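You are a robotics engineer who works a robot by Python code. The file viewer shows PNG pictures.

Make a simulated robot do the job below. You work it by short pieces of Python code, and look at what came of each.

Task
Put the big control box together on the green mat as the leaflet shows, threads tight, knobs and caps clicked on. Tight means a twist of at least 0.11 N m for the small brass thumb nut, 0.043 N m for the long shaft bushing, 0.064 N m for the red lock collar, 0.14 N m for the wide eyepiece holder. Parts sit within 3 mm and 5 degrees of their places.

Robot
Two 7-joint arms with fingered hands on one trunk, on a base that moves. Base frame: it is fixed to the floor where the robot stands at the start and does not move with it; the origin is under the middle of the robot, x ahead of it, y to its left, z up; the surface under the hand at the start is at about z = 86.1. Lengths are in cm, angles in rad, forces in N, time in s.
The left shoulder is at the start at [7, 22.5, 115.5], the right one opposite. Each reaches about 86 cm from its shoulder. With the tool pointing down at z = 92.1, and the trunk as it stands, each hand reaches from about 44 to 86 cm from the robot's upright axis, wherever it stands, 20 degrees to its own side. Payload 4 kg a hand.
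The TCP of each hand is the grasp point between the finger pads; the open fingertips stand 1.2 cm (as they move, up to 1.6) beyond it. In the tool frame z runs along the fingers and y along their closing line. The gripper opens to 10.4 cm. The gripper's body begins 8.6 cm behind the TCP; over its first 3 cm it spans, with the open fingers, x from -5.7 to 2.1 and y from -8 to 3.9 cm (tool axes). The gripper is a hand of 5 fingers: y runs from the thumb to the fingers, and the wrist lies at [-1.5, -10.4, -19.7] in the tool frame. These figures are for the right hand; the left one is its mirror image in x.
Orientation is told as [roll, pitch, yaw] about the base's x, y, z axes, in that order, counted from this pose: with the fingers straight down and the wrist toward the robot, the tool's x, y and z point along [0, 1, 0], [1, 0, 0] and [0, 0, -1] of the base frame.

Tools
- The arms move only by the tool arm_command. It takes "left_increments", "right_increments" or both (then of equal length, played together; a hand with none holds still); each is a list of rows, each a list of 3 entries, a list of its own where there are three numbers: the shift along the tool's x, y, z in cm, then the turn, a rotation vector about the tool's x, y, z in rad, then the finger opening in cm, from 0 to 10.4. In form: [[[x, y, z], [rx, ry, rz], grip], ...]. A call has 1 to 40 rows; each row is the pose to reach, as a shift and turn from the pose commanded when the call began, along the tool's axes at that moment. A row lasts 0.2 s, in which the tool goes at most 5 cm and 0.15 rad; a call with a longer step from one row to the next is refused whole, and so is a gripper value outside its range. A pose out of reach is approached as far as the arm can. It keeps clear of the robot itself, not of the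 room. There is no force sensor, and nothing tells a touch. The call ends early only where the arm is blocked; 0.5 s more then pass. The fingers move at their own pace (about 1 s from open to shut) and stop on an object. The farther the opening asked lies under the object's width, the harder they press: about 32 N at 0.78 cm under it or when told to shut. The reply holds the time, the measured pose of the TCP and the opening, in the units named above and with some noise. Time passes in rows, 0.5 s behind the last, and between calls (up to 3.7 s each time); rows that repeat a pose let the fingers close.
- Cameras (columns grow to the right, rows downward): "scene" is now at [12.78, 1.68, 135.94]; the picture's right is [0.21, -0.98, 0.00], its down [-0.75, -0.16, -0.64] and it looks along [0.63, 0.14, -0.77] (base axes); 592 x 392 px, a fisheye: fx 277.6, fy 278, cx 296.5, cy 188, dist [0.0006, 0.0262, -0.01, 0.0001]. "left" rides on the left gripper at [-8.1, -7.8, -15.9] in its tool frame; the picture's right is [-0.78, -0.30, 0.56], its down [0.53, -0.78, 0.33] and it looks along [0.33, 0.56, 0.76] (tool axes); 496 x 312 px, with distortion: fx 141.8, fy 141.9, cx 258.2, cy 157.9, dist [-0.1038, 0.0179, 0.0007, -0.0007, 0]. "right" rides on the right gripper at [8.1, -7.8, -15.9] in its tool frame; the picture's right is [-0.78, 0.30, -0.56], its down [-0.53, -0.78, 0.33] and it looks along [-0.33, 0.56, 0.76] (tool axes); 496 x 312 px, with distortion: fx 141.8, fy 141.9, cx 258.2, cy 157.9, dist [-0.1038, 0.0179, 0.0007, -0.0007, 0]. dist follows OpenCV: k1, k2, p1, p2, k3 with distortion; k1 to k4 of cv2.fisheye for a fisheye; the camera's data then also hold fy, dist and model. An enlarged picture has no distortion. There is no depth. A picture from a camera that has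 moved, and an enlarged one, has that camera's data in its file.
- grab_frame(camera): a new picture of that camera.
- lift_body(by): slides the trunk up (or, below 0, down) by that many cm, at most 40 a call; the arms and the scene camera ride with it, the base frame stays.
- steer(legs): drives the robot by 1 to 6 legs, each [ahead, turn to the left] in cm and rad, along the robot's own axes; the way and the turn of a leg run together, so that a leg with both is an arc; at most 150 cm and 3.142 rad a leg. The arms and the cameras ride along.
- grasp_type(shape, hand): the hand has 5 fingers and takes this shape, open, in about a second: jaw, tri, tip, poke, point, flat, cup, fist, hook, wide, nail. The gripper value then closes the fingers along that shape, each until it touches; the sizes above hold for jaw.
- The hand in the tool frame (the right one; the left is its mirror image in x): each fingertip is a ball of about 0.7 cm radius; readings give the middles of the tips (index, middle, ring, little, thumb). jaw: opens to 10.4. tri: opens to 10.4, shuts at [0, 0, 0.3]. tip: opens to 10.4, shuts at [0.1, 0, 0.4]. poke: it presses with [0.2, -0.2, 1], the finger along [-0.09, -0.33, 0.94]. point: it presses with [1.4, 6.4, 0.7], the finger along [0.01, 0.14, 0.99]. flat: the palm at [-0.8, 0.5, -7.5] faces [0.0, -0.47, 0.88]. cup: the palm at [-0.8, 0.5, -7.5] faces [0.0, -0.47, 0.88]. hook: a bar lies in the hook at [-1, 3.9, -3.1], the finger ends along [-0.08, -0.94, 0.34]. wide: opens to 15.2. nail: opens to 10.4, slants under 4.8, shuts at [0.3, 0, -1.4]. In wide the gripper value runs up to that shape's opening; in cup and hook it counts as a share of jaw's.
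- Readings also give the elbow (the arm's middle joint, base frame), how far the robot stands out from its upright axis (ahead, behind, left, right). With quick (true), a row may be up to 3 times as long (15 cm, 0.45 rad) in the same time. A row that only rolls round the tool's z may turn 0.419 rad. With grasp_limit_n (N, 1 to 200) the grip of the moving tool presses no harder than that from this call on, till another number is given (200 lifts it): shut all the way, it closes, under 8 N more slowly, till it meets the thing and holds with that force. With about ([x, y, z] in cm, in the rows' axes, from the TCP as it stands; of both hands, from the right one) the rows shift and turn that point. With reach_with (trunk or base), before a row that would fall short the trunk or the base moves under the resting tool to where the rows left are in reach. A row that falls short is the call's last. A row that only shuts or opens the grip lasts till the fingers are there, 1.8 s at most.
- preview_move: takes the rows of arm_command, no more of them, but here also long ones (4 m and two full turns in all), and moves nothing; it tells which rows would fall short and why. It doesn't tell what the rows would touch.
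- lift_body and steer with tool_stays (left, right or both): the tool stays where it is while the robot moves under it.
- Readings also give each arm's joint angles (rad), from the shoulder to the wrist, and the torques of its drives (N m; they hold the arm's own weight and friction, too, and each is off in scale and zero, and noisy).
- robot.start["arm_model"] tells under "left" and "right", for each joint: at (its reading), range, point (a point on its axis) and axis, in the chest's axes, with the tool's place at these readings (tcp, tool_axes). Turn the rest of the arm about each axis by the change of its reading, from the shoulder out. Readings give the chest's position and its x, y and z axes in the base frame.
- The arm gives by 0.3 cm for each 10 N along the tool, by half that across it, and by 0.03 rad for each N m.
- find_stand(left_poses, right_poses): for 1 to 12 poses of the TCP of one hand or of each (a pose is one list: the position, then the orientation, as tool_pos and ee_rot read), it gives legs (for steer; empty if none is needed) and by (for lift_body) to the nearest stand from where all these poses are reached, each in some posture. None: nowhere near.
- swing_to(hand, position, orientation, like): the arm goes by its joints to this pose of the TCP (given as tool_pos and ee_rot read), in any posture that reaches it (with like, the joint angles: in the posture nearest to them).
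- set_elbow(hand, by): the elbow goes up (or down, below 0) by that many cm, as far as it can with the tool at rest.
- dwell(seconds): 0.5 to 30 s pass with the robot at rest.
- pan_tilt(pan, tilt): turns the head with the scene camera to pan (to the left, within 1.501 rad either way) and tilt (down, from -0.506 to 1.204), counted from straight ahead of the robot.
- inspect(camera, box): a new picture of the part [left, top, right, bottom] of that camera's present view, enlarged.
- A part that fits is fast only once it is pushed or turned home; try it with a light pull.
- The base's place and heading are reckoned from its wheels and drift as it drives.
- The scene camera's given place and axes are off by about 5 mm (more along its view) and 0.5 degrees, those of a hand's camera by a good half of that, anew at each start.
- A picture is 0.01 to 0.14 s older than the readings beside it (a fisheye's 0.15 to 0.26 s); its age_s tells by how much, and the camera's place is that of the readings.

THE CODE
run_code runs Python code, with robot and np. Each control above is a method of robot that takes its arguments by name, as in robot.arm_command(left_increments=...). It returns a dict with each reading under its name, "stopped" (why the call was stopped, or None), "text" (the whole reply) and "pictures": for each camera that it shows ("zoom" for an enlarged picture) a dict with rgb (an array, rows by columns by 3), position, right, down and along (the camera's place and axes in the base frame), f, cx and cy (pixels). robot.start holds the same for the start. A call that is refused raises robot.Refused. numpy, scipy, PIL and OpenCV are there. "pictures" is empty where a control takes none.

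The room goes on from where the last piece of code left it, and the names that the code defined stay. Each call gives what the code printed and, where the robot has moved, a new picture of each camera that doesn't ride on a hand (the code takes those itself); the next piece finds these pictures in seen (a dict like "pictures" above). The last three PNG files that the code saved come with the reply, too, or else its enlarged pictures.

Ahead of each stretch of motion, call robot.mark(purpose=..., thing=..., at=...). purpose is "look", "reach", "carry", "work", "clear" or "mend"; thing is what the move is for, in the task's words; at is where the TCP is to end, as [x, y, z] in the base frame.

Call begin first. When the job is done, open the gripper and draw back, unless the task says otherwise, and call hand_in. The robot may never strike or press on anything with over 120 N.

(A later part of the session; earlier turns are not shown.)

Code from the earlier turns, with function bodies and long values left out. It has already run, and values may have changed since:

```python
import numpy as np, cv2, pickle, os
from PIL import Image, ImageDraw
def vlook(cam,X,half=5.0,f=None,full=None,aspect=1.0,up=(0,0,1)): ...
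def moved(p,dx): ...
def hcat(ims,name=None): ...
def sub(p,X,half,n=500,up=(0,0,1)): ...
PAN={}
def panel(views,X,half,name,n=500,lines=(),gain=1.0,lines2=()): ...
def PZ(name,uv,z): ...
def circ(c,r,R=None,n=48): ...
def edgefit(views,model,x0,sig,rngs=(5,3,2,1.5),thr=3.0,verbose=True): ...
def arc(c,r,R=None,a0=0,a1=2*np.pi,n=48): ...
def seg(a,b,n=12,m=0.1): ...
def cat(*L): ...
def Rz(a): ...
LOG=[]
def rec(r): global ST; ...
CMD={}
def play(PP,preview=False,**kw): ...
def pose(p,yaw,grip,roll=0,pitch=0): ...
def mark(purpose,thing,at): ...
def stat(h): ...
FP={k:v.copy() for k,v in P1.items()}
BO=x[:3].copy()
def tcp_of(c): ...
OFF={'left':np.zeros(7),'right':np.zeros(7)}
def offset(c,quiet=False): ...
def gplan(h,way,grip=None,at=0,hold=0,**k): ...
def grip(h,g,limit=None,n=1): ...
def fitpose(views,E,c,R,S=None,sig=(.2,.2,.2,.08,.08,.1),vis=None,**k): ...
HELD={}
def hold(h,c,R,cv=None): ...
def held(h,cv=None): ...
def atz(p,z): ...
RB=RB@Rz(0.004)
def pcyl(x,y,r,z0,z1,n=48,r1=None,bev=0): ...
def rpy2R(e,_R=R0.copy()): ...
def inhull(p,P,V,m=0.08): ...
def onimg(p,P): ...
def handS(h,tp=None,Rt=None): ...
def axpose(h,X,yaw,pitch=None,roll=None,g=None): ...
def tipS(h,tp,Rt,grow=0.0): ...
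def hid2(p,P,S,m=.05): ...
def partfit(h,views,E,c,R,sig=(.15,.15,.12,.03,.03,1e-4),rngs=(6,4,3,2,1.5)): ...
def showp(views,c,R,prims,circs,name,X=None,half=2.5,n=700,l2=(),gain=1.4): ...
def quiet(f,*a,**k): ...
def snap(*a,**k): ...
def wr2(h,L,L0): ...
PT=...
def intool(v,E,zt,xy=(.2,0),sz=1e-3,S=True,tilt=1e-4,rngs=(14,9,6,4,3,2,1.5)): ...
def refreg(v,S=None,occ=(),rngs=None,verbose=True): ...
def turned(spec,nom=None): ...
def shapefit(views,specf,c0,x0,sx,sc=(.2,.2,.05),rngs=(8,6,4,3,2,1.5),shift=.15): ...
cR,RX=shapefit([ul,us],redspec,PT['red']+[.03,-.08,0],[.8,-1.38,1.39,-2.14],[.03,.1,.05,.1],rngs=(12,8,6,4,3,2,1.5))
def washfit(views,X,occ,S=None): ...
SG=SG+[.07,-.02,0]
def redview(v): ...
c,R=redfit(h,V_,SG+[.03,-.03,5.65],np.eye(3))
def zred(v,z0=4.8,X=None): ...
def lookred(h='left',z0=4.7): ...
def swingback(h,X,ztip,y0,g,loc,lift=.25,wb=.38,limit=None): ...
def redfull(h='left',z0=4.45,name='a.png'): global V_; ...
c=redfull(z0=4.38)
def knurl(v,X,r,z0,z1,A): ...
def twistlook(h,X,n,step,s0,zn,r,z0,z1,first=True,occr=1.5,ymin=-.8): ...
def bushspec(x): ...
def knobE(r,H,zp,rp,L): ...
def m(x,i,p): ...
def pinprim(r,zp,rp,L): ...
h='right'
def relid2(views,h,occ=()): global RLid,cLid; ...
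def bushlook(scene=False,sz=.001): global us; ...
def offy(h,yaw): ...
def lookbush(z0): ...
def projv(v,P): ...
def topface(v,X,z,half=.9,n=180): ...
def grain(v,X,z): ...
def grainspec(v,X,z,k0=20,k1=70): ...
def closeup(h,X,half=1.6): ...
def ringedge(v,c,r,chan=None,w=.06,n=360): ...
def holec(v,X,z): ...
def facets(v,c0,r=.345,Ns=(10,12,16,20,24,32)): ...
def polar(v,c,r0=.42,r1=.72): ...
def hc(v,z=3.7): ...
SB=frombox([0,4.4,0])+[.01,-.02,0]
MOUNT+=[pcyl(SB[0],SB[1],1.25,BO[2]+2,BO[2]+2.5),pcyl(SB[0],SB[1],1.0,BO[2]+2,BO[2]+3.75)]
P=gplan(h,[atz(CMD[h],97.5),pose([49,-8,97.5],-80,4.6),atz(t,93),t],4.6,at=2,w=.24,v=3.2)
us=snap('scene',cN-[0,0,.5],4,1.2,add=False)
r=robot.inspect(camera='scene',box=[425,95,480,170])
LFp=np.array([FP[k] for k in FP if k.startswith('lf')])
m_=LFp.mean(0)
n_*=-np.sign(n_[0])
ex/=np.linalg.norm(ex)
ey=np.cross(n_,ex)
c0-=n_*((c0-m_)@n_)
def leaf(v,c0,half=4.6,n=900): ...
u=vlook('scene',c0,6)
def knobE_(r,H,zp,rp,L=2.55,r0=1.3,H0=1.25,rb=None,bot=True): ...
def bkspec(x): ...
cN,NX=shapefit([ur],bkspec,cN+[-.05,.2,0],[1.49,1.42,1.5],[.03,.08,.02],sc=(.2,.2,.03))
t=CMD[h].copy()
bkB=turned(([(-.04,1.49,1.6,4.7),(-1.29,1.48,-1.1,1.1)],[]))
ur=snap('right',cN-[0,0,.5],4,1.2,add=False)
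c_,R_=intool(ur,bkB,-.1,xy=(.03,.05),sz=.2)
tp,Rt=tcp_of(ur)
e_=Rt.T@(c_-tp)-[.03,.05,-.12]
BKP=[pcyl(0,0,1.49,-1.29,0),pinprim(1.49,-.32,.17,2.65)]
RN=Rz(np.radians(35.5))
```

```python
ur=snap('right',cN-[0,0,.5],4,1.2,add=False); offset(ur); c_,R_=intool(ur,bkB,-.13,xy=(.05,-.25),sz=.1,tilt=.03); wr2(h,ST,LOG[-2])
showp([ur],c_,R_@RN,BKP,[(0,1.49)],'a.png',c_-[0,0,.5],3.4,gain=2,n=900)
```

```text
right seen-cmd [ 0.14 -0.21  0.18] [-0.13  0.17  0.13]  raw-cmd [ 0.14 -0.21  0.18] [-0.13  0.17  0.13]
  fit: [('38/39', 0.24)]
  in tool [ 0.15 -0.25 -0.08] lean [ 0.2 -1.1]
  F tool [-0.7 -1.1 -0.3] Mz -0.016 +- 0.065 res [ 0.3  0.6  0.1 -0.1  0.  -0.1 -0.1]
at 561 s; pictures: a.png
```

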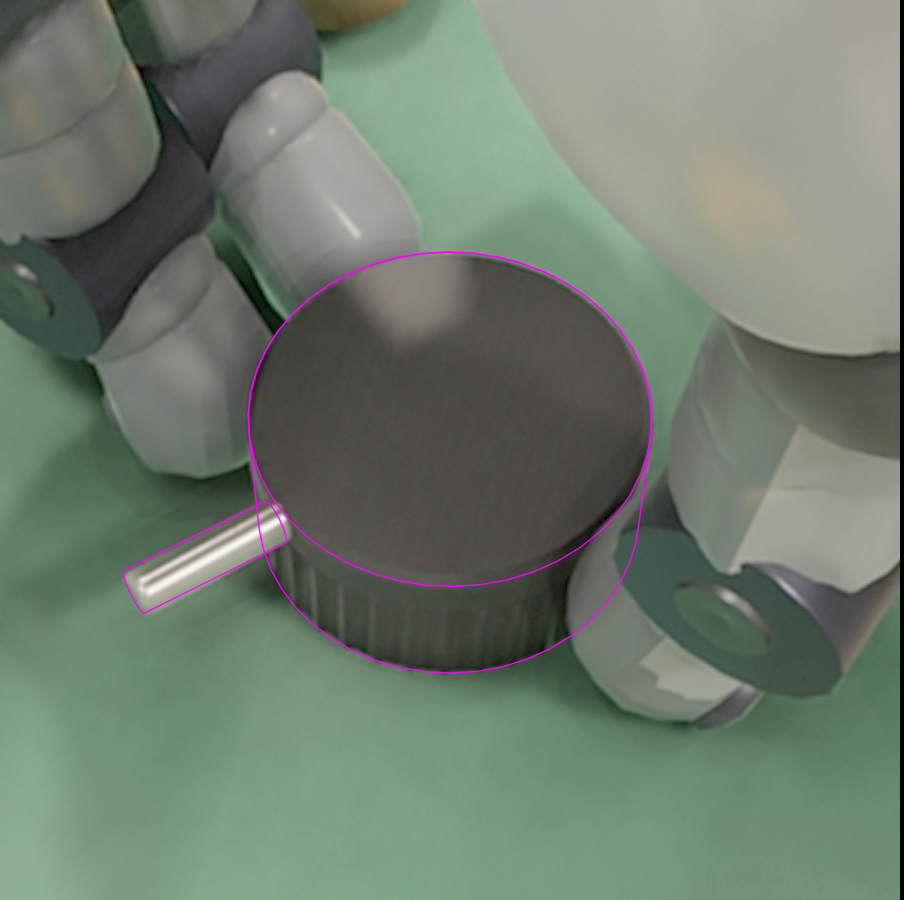

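```python
hold(h,c_,RN,ur); OFF[h]=np.r_[.1,-.08,0,0,0,0,0]; t=axpose(h,SG+[0,0,6.1],-98.9); mark('carry','black knob',t[:3])
P=gplan(h,[atz(CMD[h],92),pose([46.6,-6,97.3],-75,0),atz(t,97.3),t],0,v=3.0,hold=1); print(len(P)); play({h:P},grasp_limit_n=15); stat(h)
bkE=knobE_(1.49,1.29,-.32,.17,2.65,1.49,1.29,1.48)
def knoblook(h,X,E,prims,r,zc,scene=True,sig=(.1,.1,.08,.025,.025,.04),gain=1.7,half=3.0,l2=()):
    global V_,c,R
    v=snap(h,BO+[1.5,-1.5,2],11,1.2,add=False); S=handS(h,*tcp_of(v)); c,R=held(h,v); occ=[(P*1.1)@R.T+c for P in prims]
    v=refreg(v,S,occ,verbose=False); V_=[v]
    if scene: V_.append(refreg(snap('scene',BO+[0,0,2],12,1.2,add=False),S,occ,verbose=False))
    offset(v); c,R=held(h,v); print('pred',(c-X).round(2))
    c,R=partfit(h,V_,E,c,R,sig); n=RB.T@R[:,0]; H=-prims[0][:,2].min()
    print('top',(c-X).round(3),'bottom',(c+R@[0,0,-H]-X).round(3),'lean',np.degrees(R[:2,2]).round(1),'pointer off v %.1f'%(np.degrees(np.arctan2(n[1],n[0]))-90))
    showp(V_,c,R,prims,[(0,r)],'a.png',X+[0,0,zc],half,n=900,l2=l2,gain=gain)
knoblook(h,SG,bkE,BKP,1.49,4.6,l2=[circ(SG+[0,0,4.41],.81),circ(SG+[0,0,4.41+RX[1]],.81),circ(SG+[0,0,2.26],1.385)])
```

```text
13
right t 564.3 pos [45.87, 2.48, 95.92] rot [-0.002, -0.004, -1.722] gap 1.99 | cmd [45.88  2.55 96.14] [  0.    0.  -98.9] 0.0
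   q [2.005, 0.168, -2.065, 1.731, -1.044, 1.763, 0.19] tips [[0.85, 1.56, 0.43], [-0.88, 1.52, 0.4], [-2.49, -0.37, -6.62], [-3.72, -0.59, -7.13], [0.06, -2.11, 0.3]] chest [2.99, 0.43, 115.42]
right seen-cmd [ 0.1  -0.15 -0.14] [ 0.01 -0.16  0.28]  raw-cmd [ 0.29 -0.05 -0.11] [-0.1  -0.15  0.35]
pred [-0.   -0.07  5.96]
  fit: [('40/66', 0.36), ('10/12', 0.07)]
top [ 0.04 -0.19  6.06] bottom [ 0.01 -0.2   4.77] lean [1.2 0.2] pointer off v 3.9
at 564 s; pictures: scene, a.png
```

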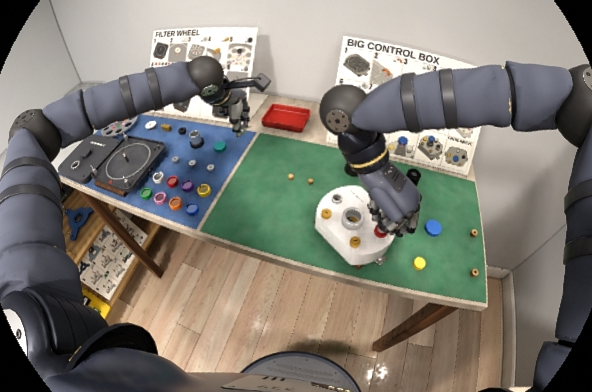

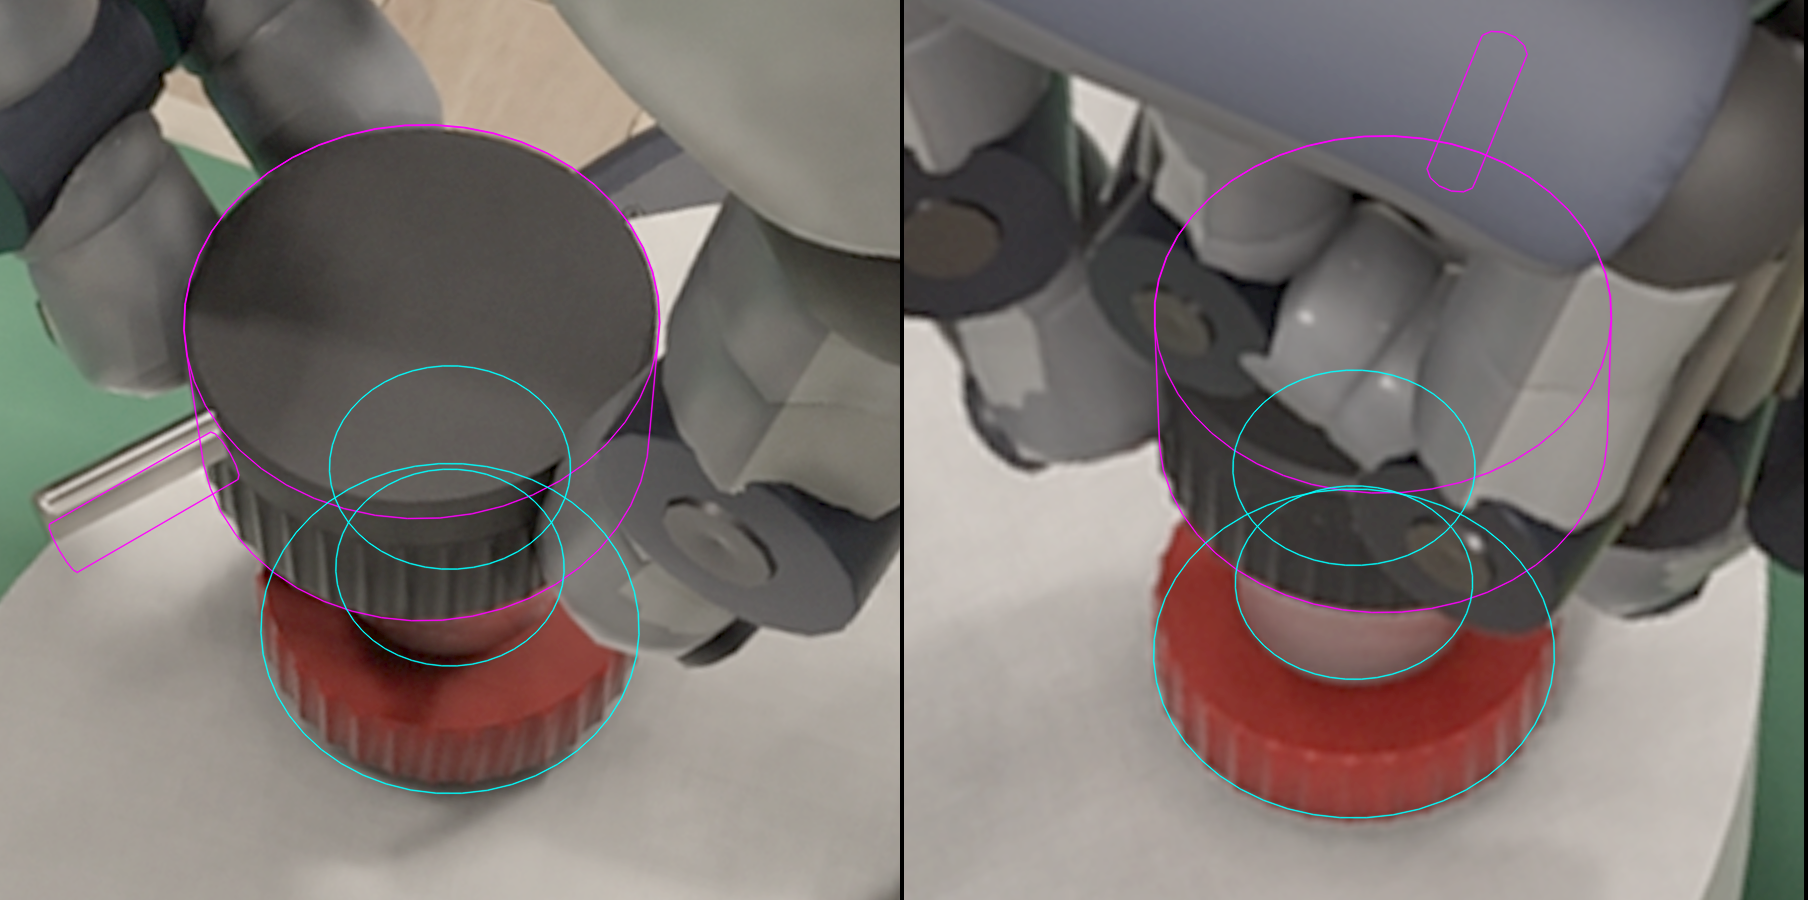

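```python
def colfit(views,occ):
    VV=[redview(v) for v in views]; E=turned(([(RX[3],1.385,-1.25,1.25),(RX[1],RX[0],-.6,.6)],[]))
    def vis(p,P):
        ok=onimg(p,P)
        for V in occ: ok&=~inhull(p,P,V)
        return ok
    c_,_=fitpose(VV,E,SG+[0,0,4.41],np.eye(3),None,(.1,.1,.04,1e-4,1e-4,1e-4),vis,rngs=(5,3,2,1.5)); print('collar',(c_-SG).round(3)); return c_
def pinhead(v,c,R,zp,rp,r0,L,rng=12):
    """heading of the pointer from its two outlines, searched over angle"""
    g=cv2.GaussianBlur(v['rgb'].astype(np.float32),(0,0),.7); out=[]; A=np.arange(-rng,rng+.01,.25)
    for a in A:
        Ra=R@Rz(np.radians(a)); d=(v['position']-c)@Ra-[1.9,0,zp]; n=np.cross([1,0,0],d); n/=np.linalg.norm(n); s=np.linspace(r0+.35,L-.1,20); sc=0
        for sg in (-1,1):
            I=[]
            for e in (-.025,.025):
                uv=projv(v,(np.c_[s,0*s,0*s+zp]+sg*(rp+e)*n)@Ra.T+c).astype(np.float32); I.append(cv2.remap(g,uv[None,:,0],uv[None,:,1],cv2.INTER_LINEAR)[0])
            sc+=np.sqrt(np.linalg.norm(I[0]-I[1],axis=1)).mean()
        out.append(sc)
    a=A[np.argmax(out)]; Ra=R@Rz(np.radians(a)); n=RB.T@Ra[:,0]; print('  pointer off v %.1f'%(np.degrees(np.arctan2(n[1],n[0]))-90),'score %.1f vs %.1f'%(max(out),np.median(out))); return Ra
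bkB=turned(([(-.04,1.49,1.6,4.7),(-1.29,1.48,-1.2,1.2)],[]))
occ=[P@R.T+c for P in BKP]; cC=colfit(V_,occ)
c,R=partfit(h,V_,bkB,c,held(h,V_[0])[1],(.1,.1,.08,.02,.02,1e-4)); R=pinhead(V_[0],c,R,-.32,.17,1.49,2.65)
print('top',(c-cC).round(3),'bottom',(c+R@[0,0,-1.29]-cC).round(3),np.degrees(R[:2,2]).round(1))
showp(V_,c,R,BKP,[(0,1.49)],'a.png',SG+[0,0,4.6],3,n=900,l2=[circ(cC,.81),circ(cC+[0,0,RX[1]],.81),circ(cC-[0,0,2.15],1.385)],gain=1.7)
```

```text
fit: [('9/28', 0.72), ('28/28', 0.21)]
collar [-0.02 -0.02  4.39]
  fit: [('29/34', 0.2), ('10/11', 0.06)]
  pointer off v -2.1 score 17.1 vs 9.1
top [ 0.05 -0.18  1.67] bottom [ 0.03 -0.17  0.38] [ 1.1 -0.6]
at 564 s; pictures: a.png
```

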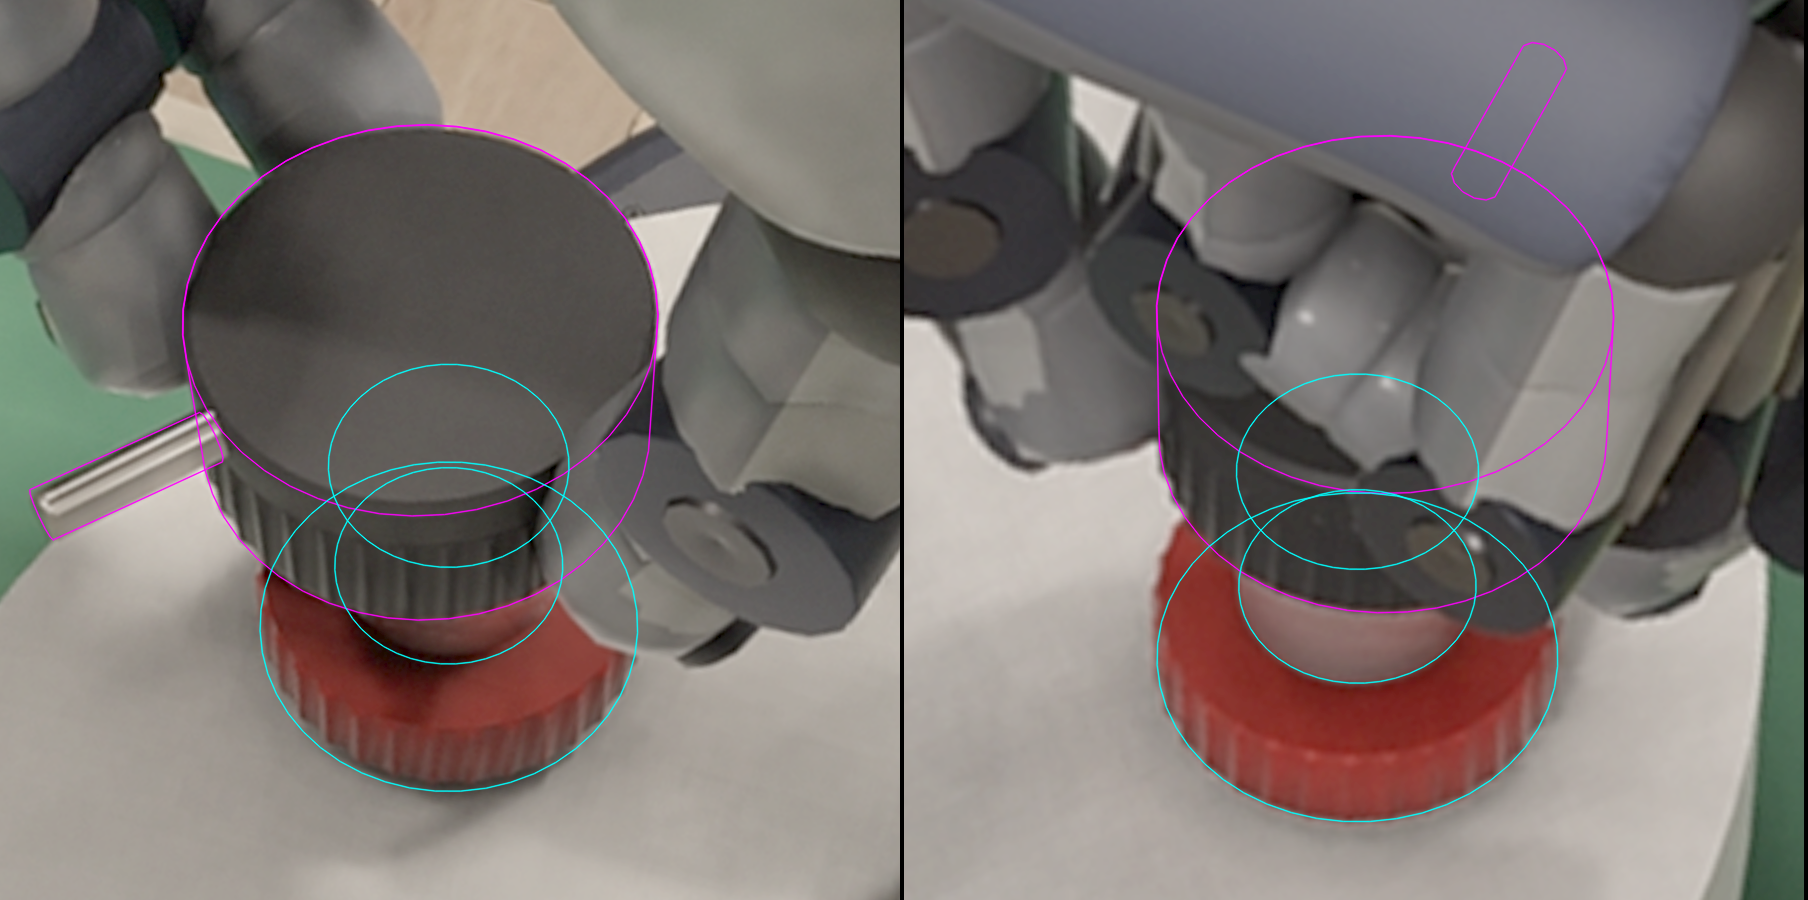

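```python
hold(h,c,R,V_[0]); t=CMD[h].copy(); t[:3]+=[-.06,.18,-.27]; t[5]+=np.radians(2.0); play({h:np.array([t,t])}); sR0=dict(ST)
def bklook(sz=.06):
    global cC,c,R
    quiet(knoblook,h,SG,bkB,BKP,1.49,4.6,sig=(.1,.1,sz,.02,.02,1e-4)); occ=[P@R.T+c for P in BKP]
    cC=colfit(V_[1:],occ); u=redview(V_[0]); a=np.arctan2(*(u['position']-SG)[1::-1]); E=arc([0,0,RX[3]],1.385,None,a-1.2,a+1.2,30)
    x=edgefit([u],lambda x,i,p:[e+cC-x[0]*u['right']-x[1]*u['down'] for e in E],[0,.05],[.1,.1],rngs=(6,4,3,2,1.5)); print('view shift',x.round(3))
    V_[0]=moved(V_[0],np.r_[x[0]*u['right']+x[1]*u['down'],0,0,0]); c=c+x[0]*u['right']+x[1]*u['down']
    c,R=partfit(h,V_,bkB,c,R,(.1,.1,sz,.02,.02,1e-4)); R=pinhead(V_[0],c,R,-.32,.17,1.49,2.65)
    print('off',OFF[h][:3].round(2),'top',(c-cC).round(3),'bottom',(c+R@[0,0,-1.29]-cC).round(3),'lean',np.degrees(R[:2,2]).round(1))
    showp(V_,c,R,BKP,[(0,1.49)],'a.png',SG+[0,0,4.3],3,n=900,l2=[circ(cC,.81),circ(cC+[0,0,RX[1]],.81),circ(cC-[0,0,2.15],1.385)],gain=1.7)
bklook()
```

```text
fit: [('27/28', 0.23)]
collar [-0.03 -0.    4.4 ]
  fit: [('17/30', 0.37)]
view shift [-0.1   0.01]
  fit: [('29/34', 0.31), ('6/12', 0.26)]
  pointer off v -1.7 score 19.0 vs 10.4
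off [ 0.02 -0.11 -0.05] top [-0.07 -0.05  1.38] bottom [-0.1  -0.13  0.1 ] lean [1.3 3.5]
at 565 s; pictures: scene, a.png
```

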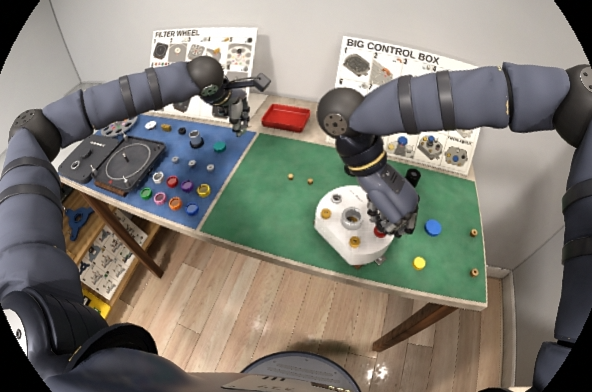

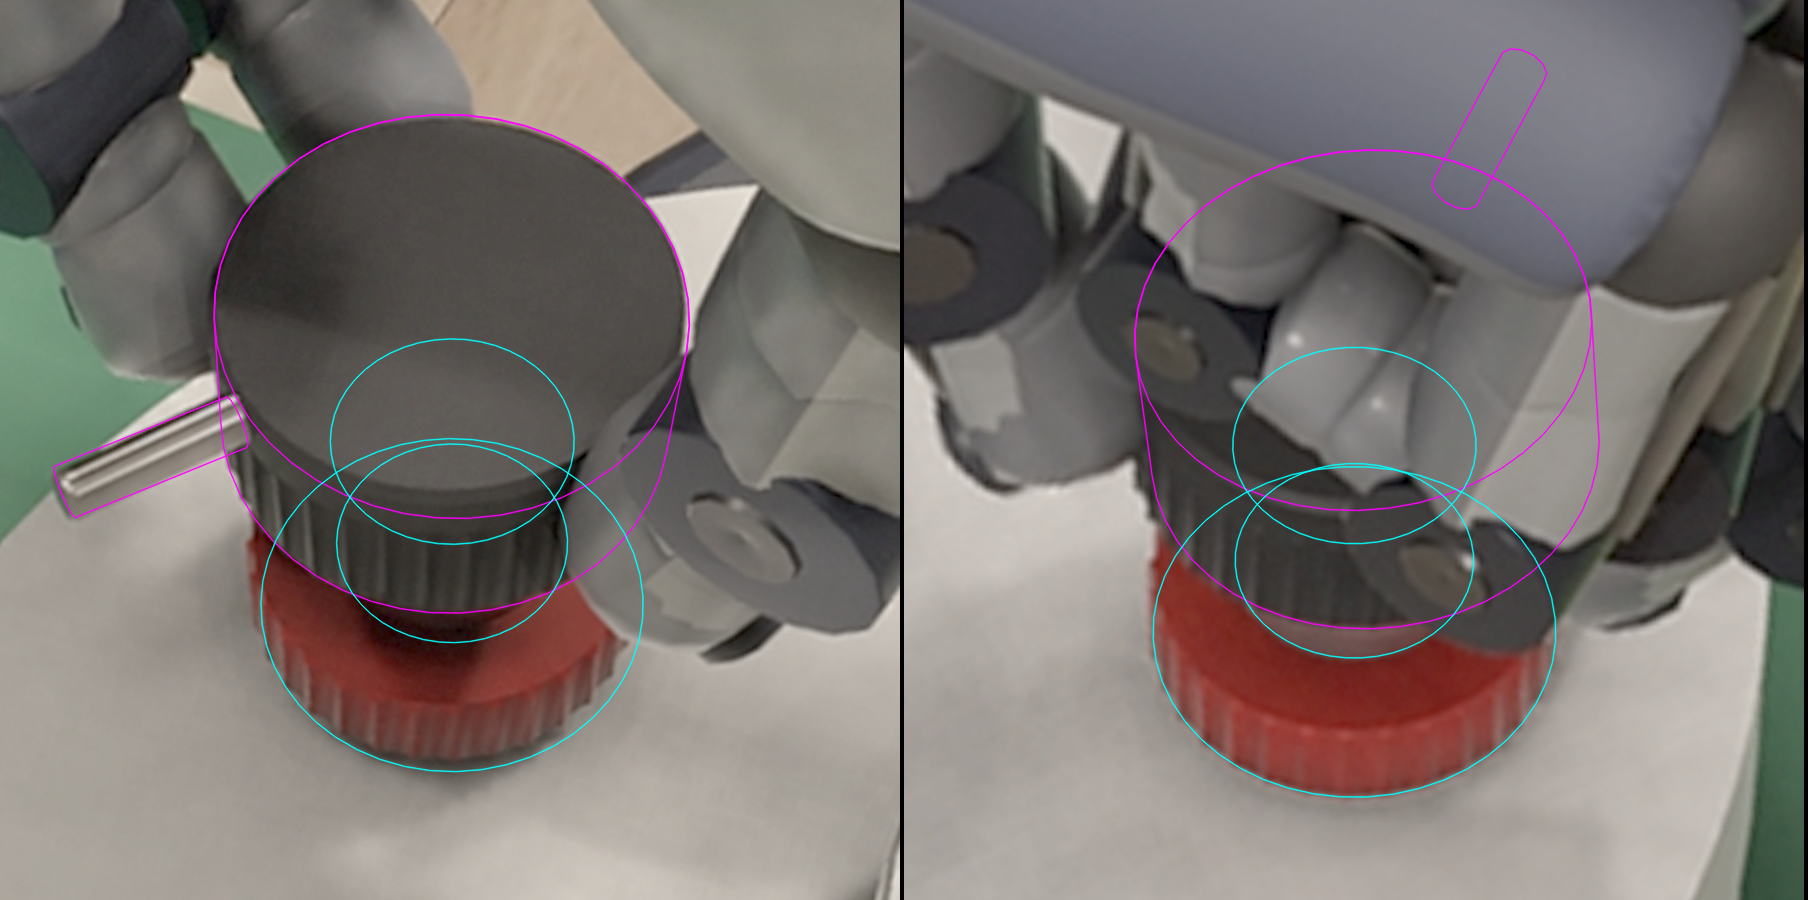

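```python
def redmask_fit(v,c0,occ,S):
    a=v['rgb'].astype(np.float32); r=cv2.GaussianBlur(np.clip((a[...,0]-a[...,1])/(a[...,0]+10)/.25,0,1),(0,0),1.0)
    az=np.arctan2(*(v['position']-c0)[1::-1]); A=az+np.linspace(-1.45,1.45,60); best=(-9,None)
    def ring(rr): return c0+np.c_[rr*np.cos(A),rr*np.sin(A),0*A+RX[3]]
    ok=~hid2(v,ring(1.45),S)
    for dx in np.arange(-.2,.201,.01):
        for dy in np.arange(-.2,.201,.01):
            d=dx*v['right']+dy*v['down']; I=[cv2.remap(r,*(projv(v,ring(rr)[ok]+d).astype(np.float32).T[:,None]),cv2.INTER_LINEAR).mean() for rr in (1.345,1.425)]
            if I[0]-I[1]>best[0]: best=(I[0]-I[1],d,dx,dy)
    print('  red shift',v['cam'],np.round(best[2:],3),'score %.2f'%best[0]); return best[1]
def bklook(sz=.06):
    global cC,c,R
    quiet(knoblook,h,SG,bkB,BKP,1.49,4.6,sig=(.1,.1,sz,.02,.02,1e-4)); cC=SG+[-.02,0,4.41]; S=tipS(h,*tcp_of(V_[0]),.1)
    for i in range(2):
        d=redmask_fit(V_[i],cC,None,S); V_[i]=moved(V_[i],np.r_[-d,0,0,0])
    c,R=held(h,V_[0]); c,R=partfit(h,V_,bkB,c,R,(.1,.1,sz,.012,.012,1e-4)); R=pinhead(V_[0],c,R,-.32,.17,1.49,2.65)
    print('off',OFF[h][:3].round(2),'top',(c-cC).round(3),'bottom',(c+R@[0,0,-1.29]-cC).round(3),'lean',np.degrees(R[:2,2]).round(1))
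    showp(V_,c,R,BKP,[(0,1.49)],'a.png',SG+[0,0,4.3],3,n=900,l2=[circ(cC,.81),circ(cC+[0,0,RX[1]],.81),circ(cC-[0,0,2.15],1.385)],gain=1.7)
bklook()
```

```text
red shift right [ 0.03 -0.07] score 0.55
  red shift scene [-0.01  0.04] score 0.48
  fit: [('31/33', 0.37), ('10/12', 0.39)]
  pointer off v -1.4 score 19.6 vs 10.7
off [ 0.02 -0.11 -0.05] top [-0.03  0.03  1.42] bottom [-0.04  0.01  0.13] lean [0.7 0.7]
at 565 s; pictures: a.png
```

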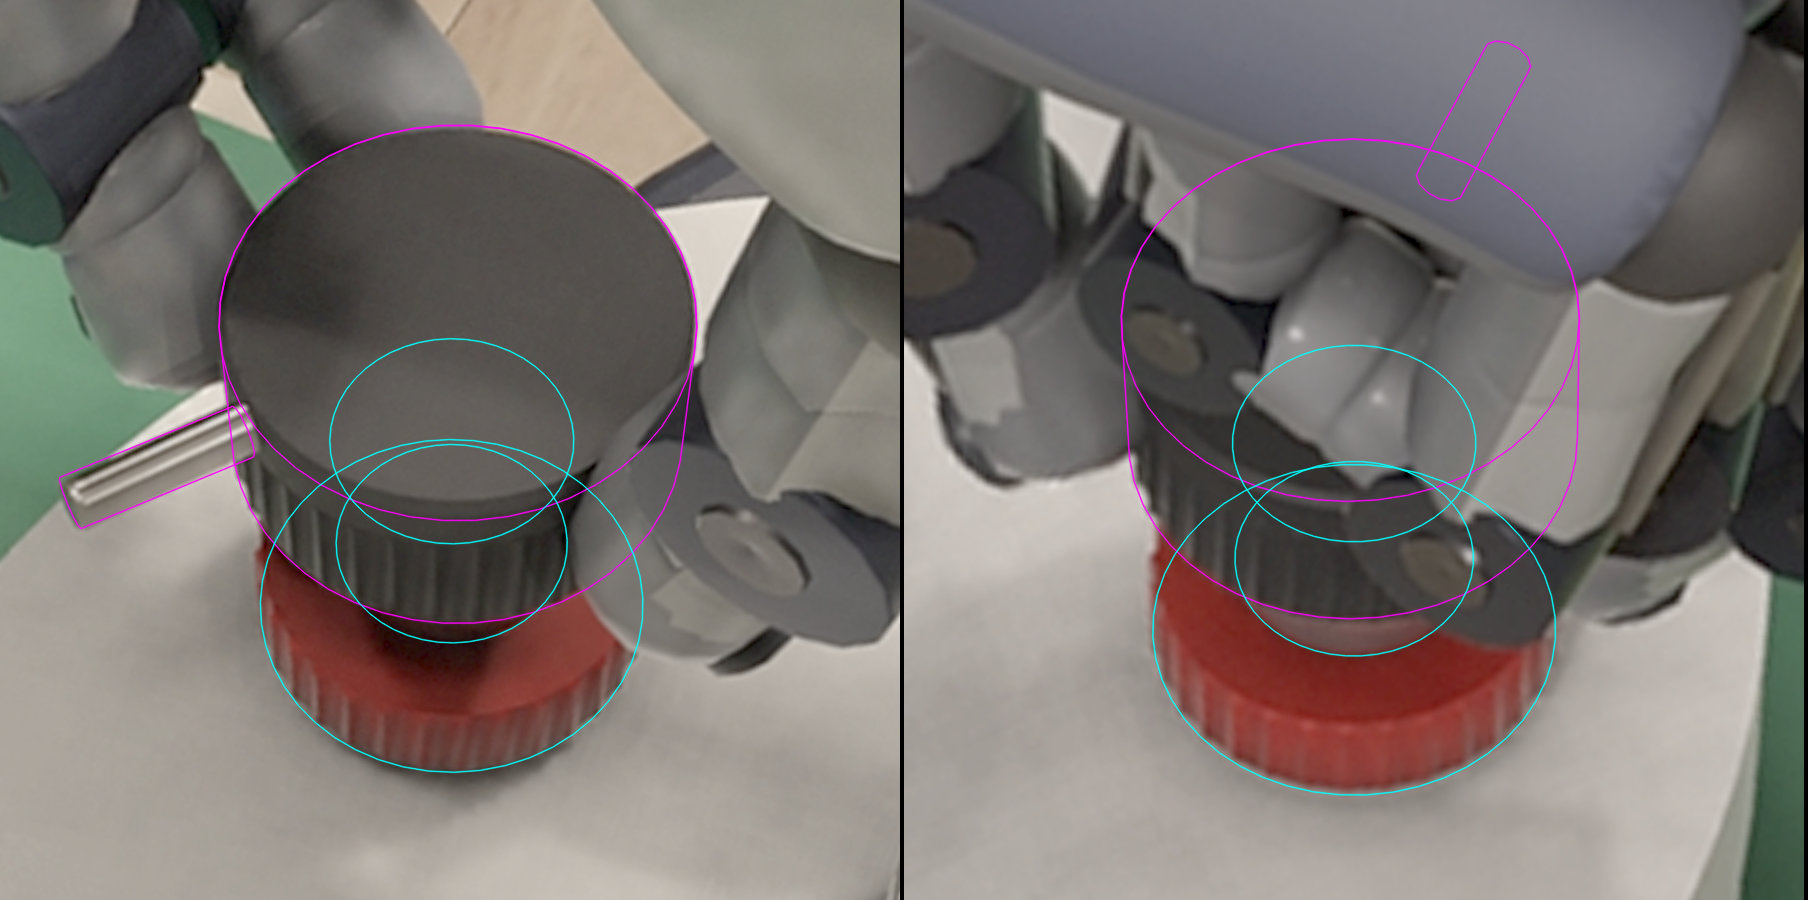

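```python
hold(h,c,R,V_[0]); t=CMD[h].copy(); t[:3]+=[.05,0,0]; t[5]+=np.radians(1.0); z0=t[2]; sR0=dict(ST)
mark('work','black knob',t[:3]-[0,0,1.1]); play({h:np.array([atz(t,z0-d) for d in (.1,.3,.55,.55)])}); stat(h); wr2(h,ST,sR0); bklook(.1)
```

```text
right t 566.0 pos [45.94, 2.66, 95.24] rot [-0.002, -0.003, -1.677] gap 2.0 | cmd [45.87  2.73 95.32] [  0.    0.  -95.9] 0.0
   q [1.993, 0.159, -2.068, 1.74, -1.073, 1.754, 0.166] tips [[0.85, 1.56, 0.43], [-1.05, 1.61, 0.43], [-2.49, -0.37, -6.62], [-3.72, -0.59, -7.13], [-0.13, -2.03, 0.32]] chest [2.98, 0.47, 115.42]
  F tool [ 0.6 -0.3 -1.1] Mz -0.019 +- 0.059 res [ 1.2  0.9  0.3  1.8 -0.3 -0.3  0.3]
  red shift right [ 0.02 -0.06] score 0.55
  red shift scene [0.   0.04] score 0.47
  fit: [('36/39', 0.2), ('7/12', 0.59)]
  pointer off v 1.4 score 17.0 vs 10.5
off [ 0.08 -0.12 -0.01] top [0.05 0.04 0.94] bottom [ 0.02  0.04 -0.35] lean [ 1.2 -0.1]
at 566 s; pictures: scene, a.png
```

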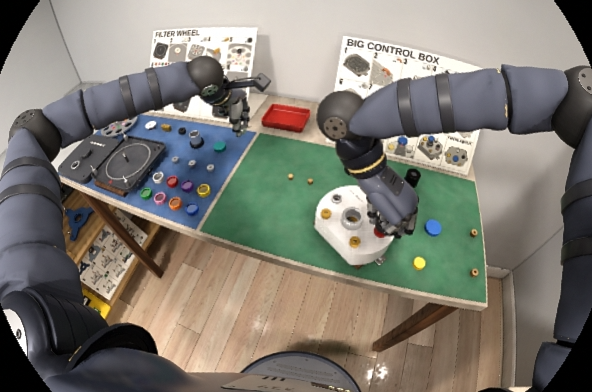

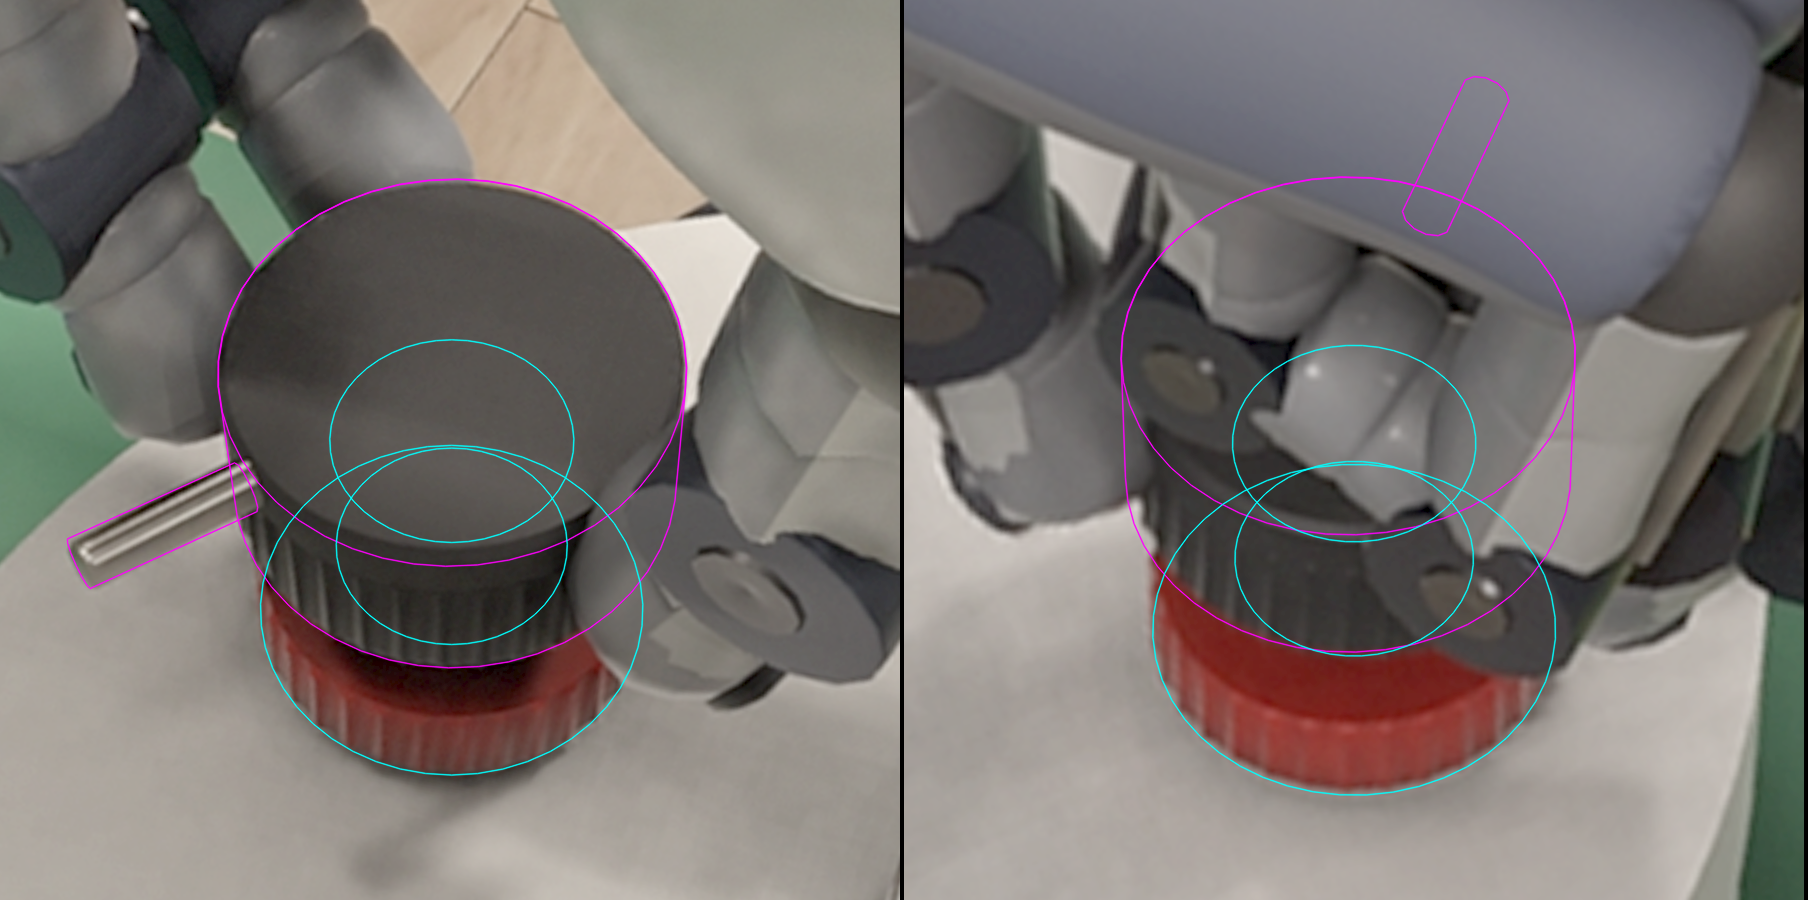

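```python
hold(h,c,R,V_[0]); t=CMD[h].copy(); t[5]-=np.radians(.7); z0=t[2]; sR0=dict(ST)
play({h:np.array([atz(t,z0-d) for d in (.25,.5,.5)])}); stat(h); wr2(h,ST,sR0); bklook(.1)
```

```text
right t 566.7 pos [45.91, 2.61, 94.84] rot [-0.003, -0.005, -1.687] gap 2.0 | cmd [45.87  2.73 94.82] [  0.    0.  -96.6] 0.0
   q [1.984, 0.159, -2.073, 1.735, -1.077, 1.749, 0.173] tips [[0.85, 1.56, 0.43], [-1.05, 1.61, 0.43], [-2.49, -0.37, -6.62], [-3.72, -0.59, -7.13], [-0.13, -2.03, 0.32]] chest [2.96, 0.48, 115.43]
  F tool [0.2 0.4 2.3] Mz 0.108 +- 0.059 res [-0.9 -1.6 -0.5 -1.8  0.3  0.3 -0.2]
  red shift right [ 0.   -0.06] score 0.56
  red shift scene [0.03 0.04] score 0.47
  fit: [('34/36', 0.14), ('5/12', 0.76)]
  pointer off v 1.0 score 14.4 vs 9.1
off [ 0.12 -0.15  0.06] top [0.08 0.03 0.56] bottom [ 0.06  0.04 -0.73] lean [ 1.1 -0.2]
at 567 s; pictures: scene, a.png
```

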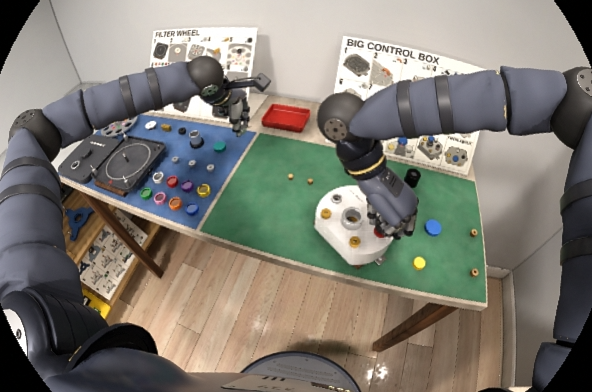

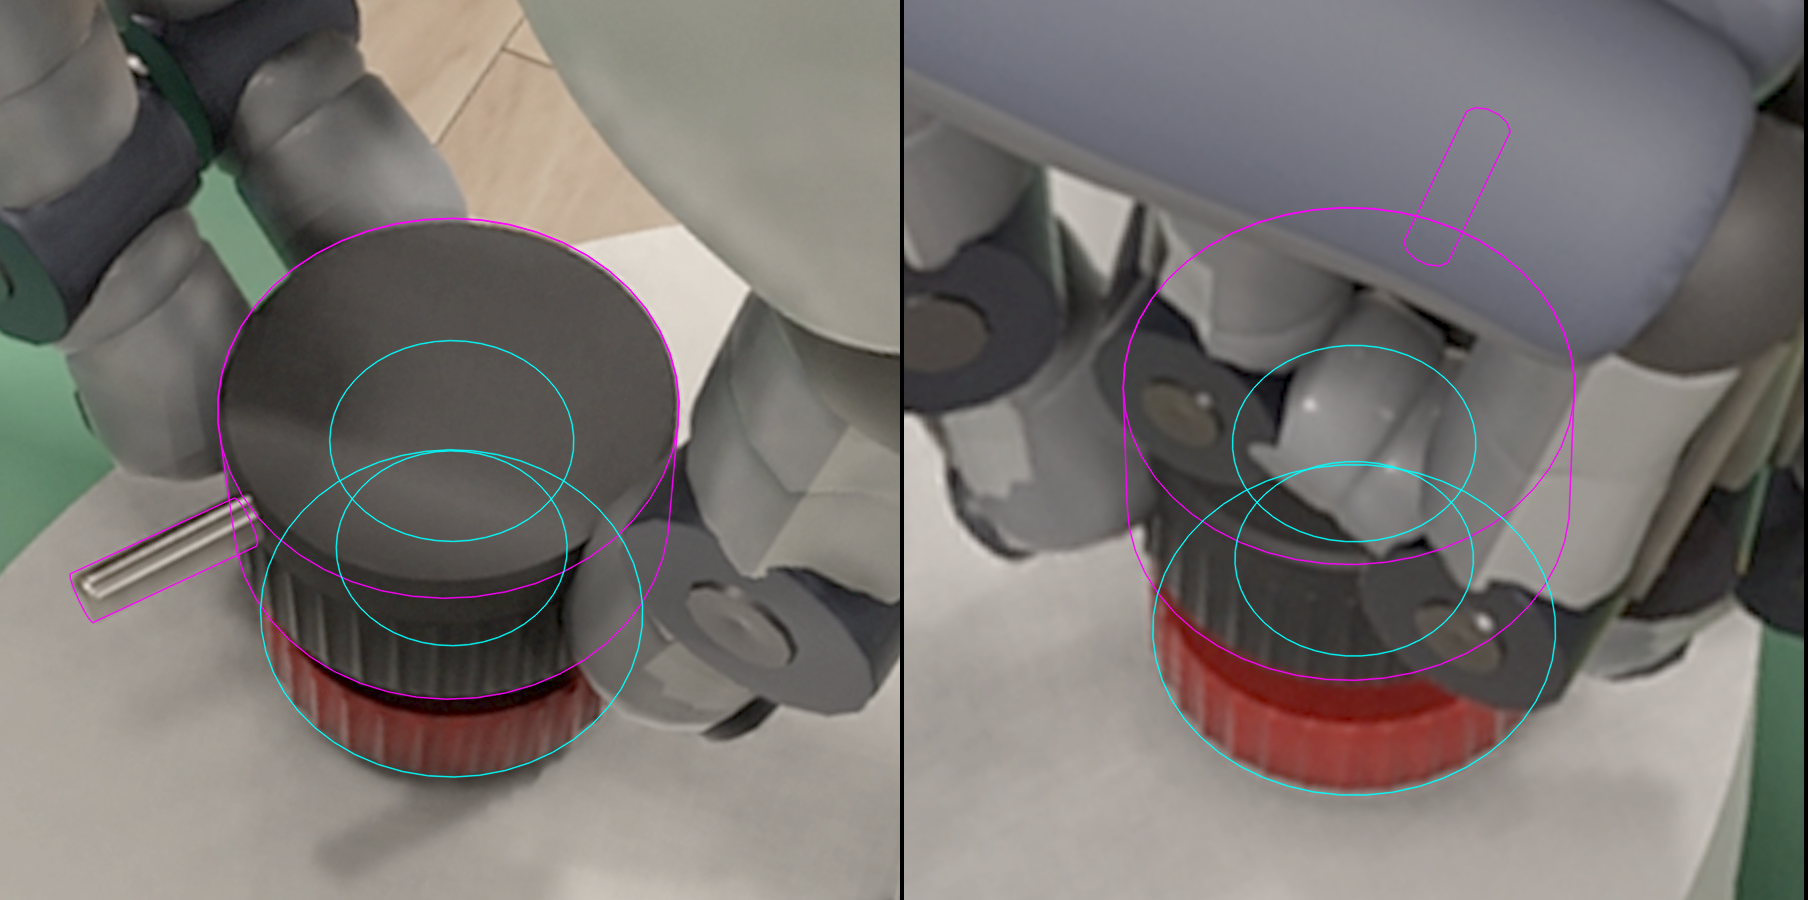

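```python
hold(h,c,R,V_[0]); t=CMD[h].copy(); z0=t[2]; print(HELD[h][0])
play({h:np.array([atz(t,z0-d) for d in (.2,.4,.4)])}); stat(h); wr2(h,ST,sR0); bklook(.1); tp,Rt=tcp_of(V_[0]); print(Rt.T@(c-tp))
```

```text
[ 0.18 -0.14 -0.22]
right t 567.4 pos [45.9, 2.78, 94.68] rot [0.0, -0.003, -1.684] gap 2.03 | cmd [45.87  2.73 94.42] [  0.    0.  -96.6] 0.0
   q [1.981, 0.157, -2.075, 1.735, -1.08, 1.745, 0.175] tips [[0.85, 1.56, 0.43], [-0.95, 1.45, 0.28], [-2.49, -0.37, -6.62], [-3.72, -0.59, -7.13], [-0.13, -2.03, 0.32]] chest [2.95, 0.44, 115.35]
  F tool [-0.2  0.4  6.5] Mz 0.024 +- 0.059 res [-0.4 -0.7 -0.6 -1.7  0.4  0.2 -0.3]
  red shift right [ 0.   -0.06] score 0.55
  red shift scene [0.02 0.04] score 0.43
  fit: [('19/27', 0.29), ('10/11', 0.1)]
  pointer off v 1.6 score 13.8 vs 9.1
off [ 0.09 -0.17  0.31] top [-0.08 -0.02  0.28] bottom [-0.09 -0.08 -1.01] lean [0.7 2.8]
[ 0.05 -0.1  -0.1 ]
at 567 s; pictures: scene, a.png
```

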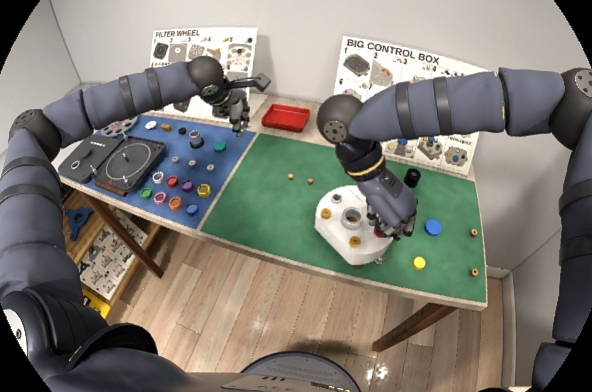

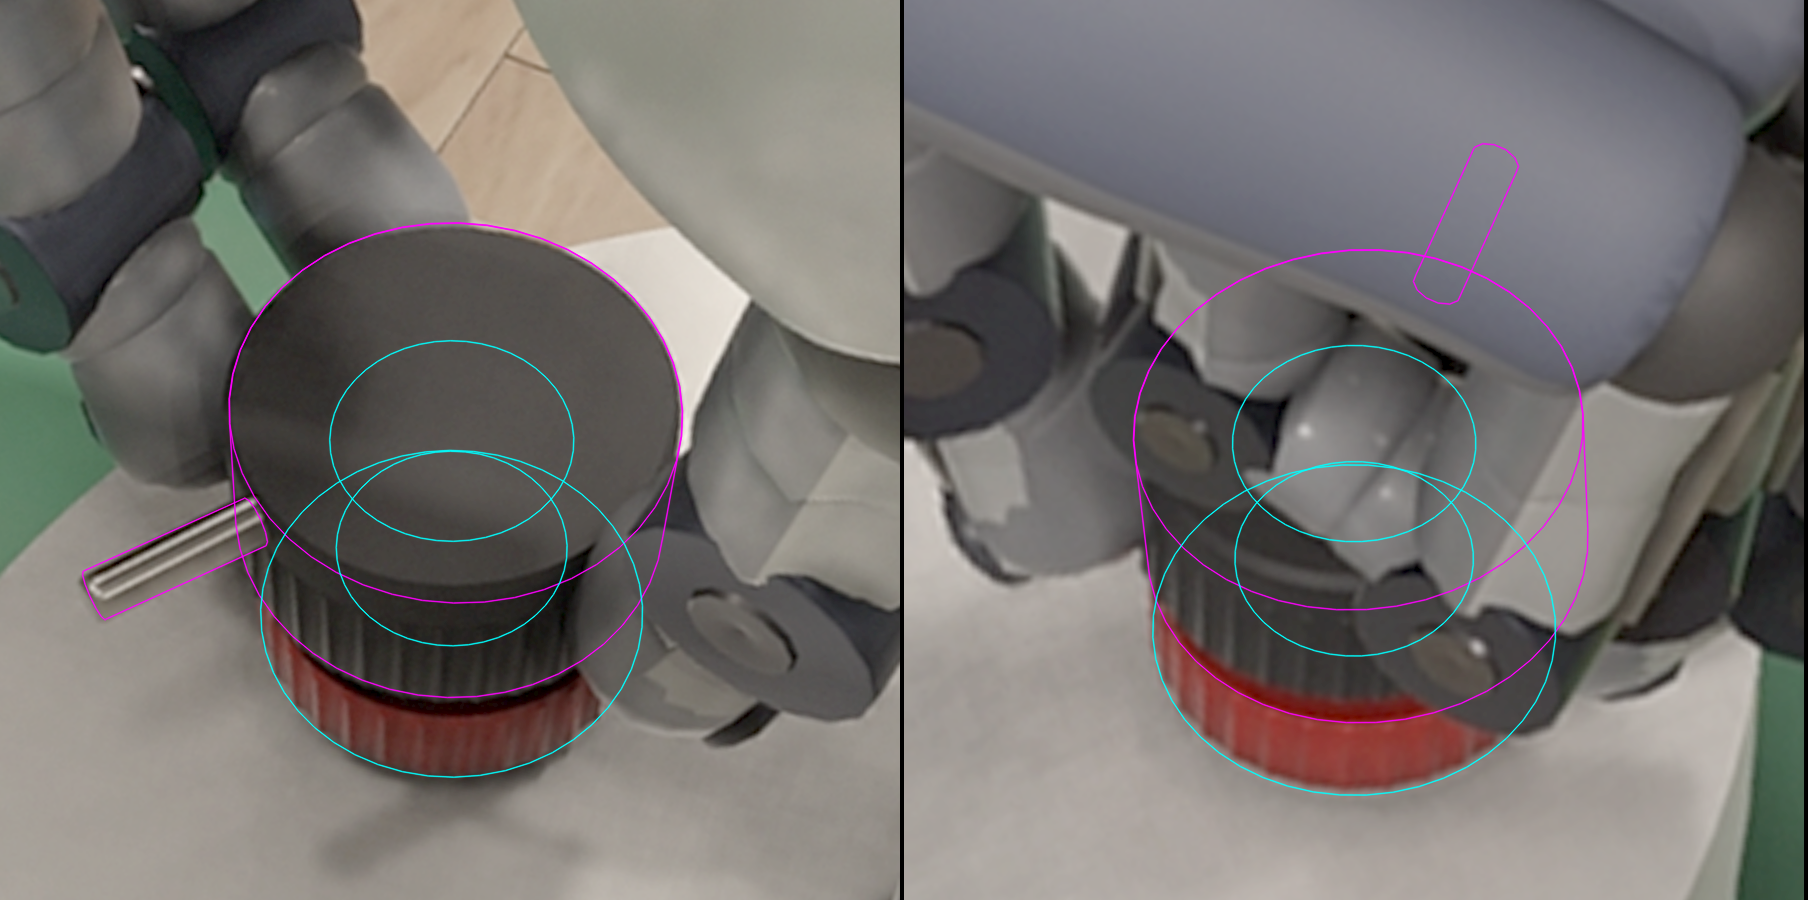

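```python
print(h,CMD[h].round(2),ST['time_s'])
def gapview(v,X,name=None):
    return panel([v],X,2.2,name,600,gain=2.0)
G_=[V_[0]]; U_=[V_[1]]
t=CMD[h].copy(); z0=t[2]; mark('work','black knob',t[:3]-[0,0,.4])
play({h:np.array([atz(t,z0-d) for d in (.15,.3,.42,.42)])},grasp_limit_n=22); stat(h); wr2(h,ST,sR0); bklook(.1); tp,Rt=tcp_of(V_[0]); print(Rt.T@(c-tp))
G_.append(V_[0]); U_.append(V_[1])
```

```text
right [45.87  2.73 94.42  0.    0.   -1.69  0.  ] 567.4
right t 568.4 pos [45.83, 2.76, 94.61] rot [0.002, -0.003, -1.684] gap 1.91 | cmd [45.87  2.73 94.  ] [  0.    0.  -96.6] 0.0
   q [1.977, 0.155, -2.075, 1.735, -1.084, 1.744, 0.178] tips [[0.81, 1.63, 0.4], [-0.91, 1.49, 0.28], [-2.49, -0.37, -6.62], [-3.72, -0.59, -7.13], [-0.13, -2.03, 0.32]] chest [2.81, 0.39, 115.35]
  F tool [-0.5  0.4 14.2] Mz -0.019 +- 0.060 res [-0.1 -0.4 -0.3 -0.8  0.2  0.1 -0.1]
  red shift right [ 0.01 -0.06] score 0.56
  red shift scene [0.   0.05] score 0.41
  fit: [('22/29', 0.24), ('9/11', 0.47)]
  pointer off v -1.0 score 13.6 vs 9.1
off [ 0.05 -0.15  0.59] top [-0.04  0.02  0.27] bottom [-0.11 -0.05 -1.01] lean [3.  2.8]
[ 0.11 -0.13 -0.23]
at 568 s; pictures: scene, a.png
```

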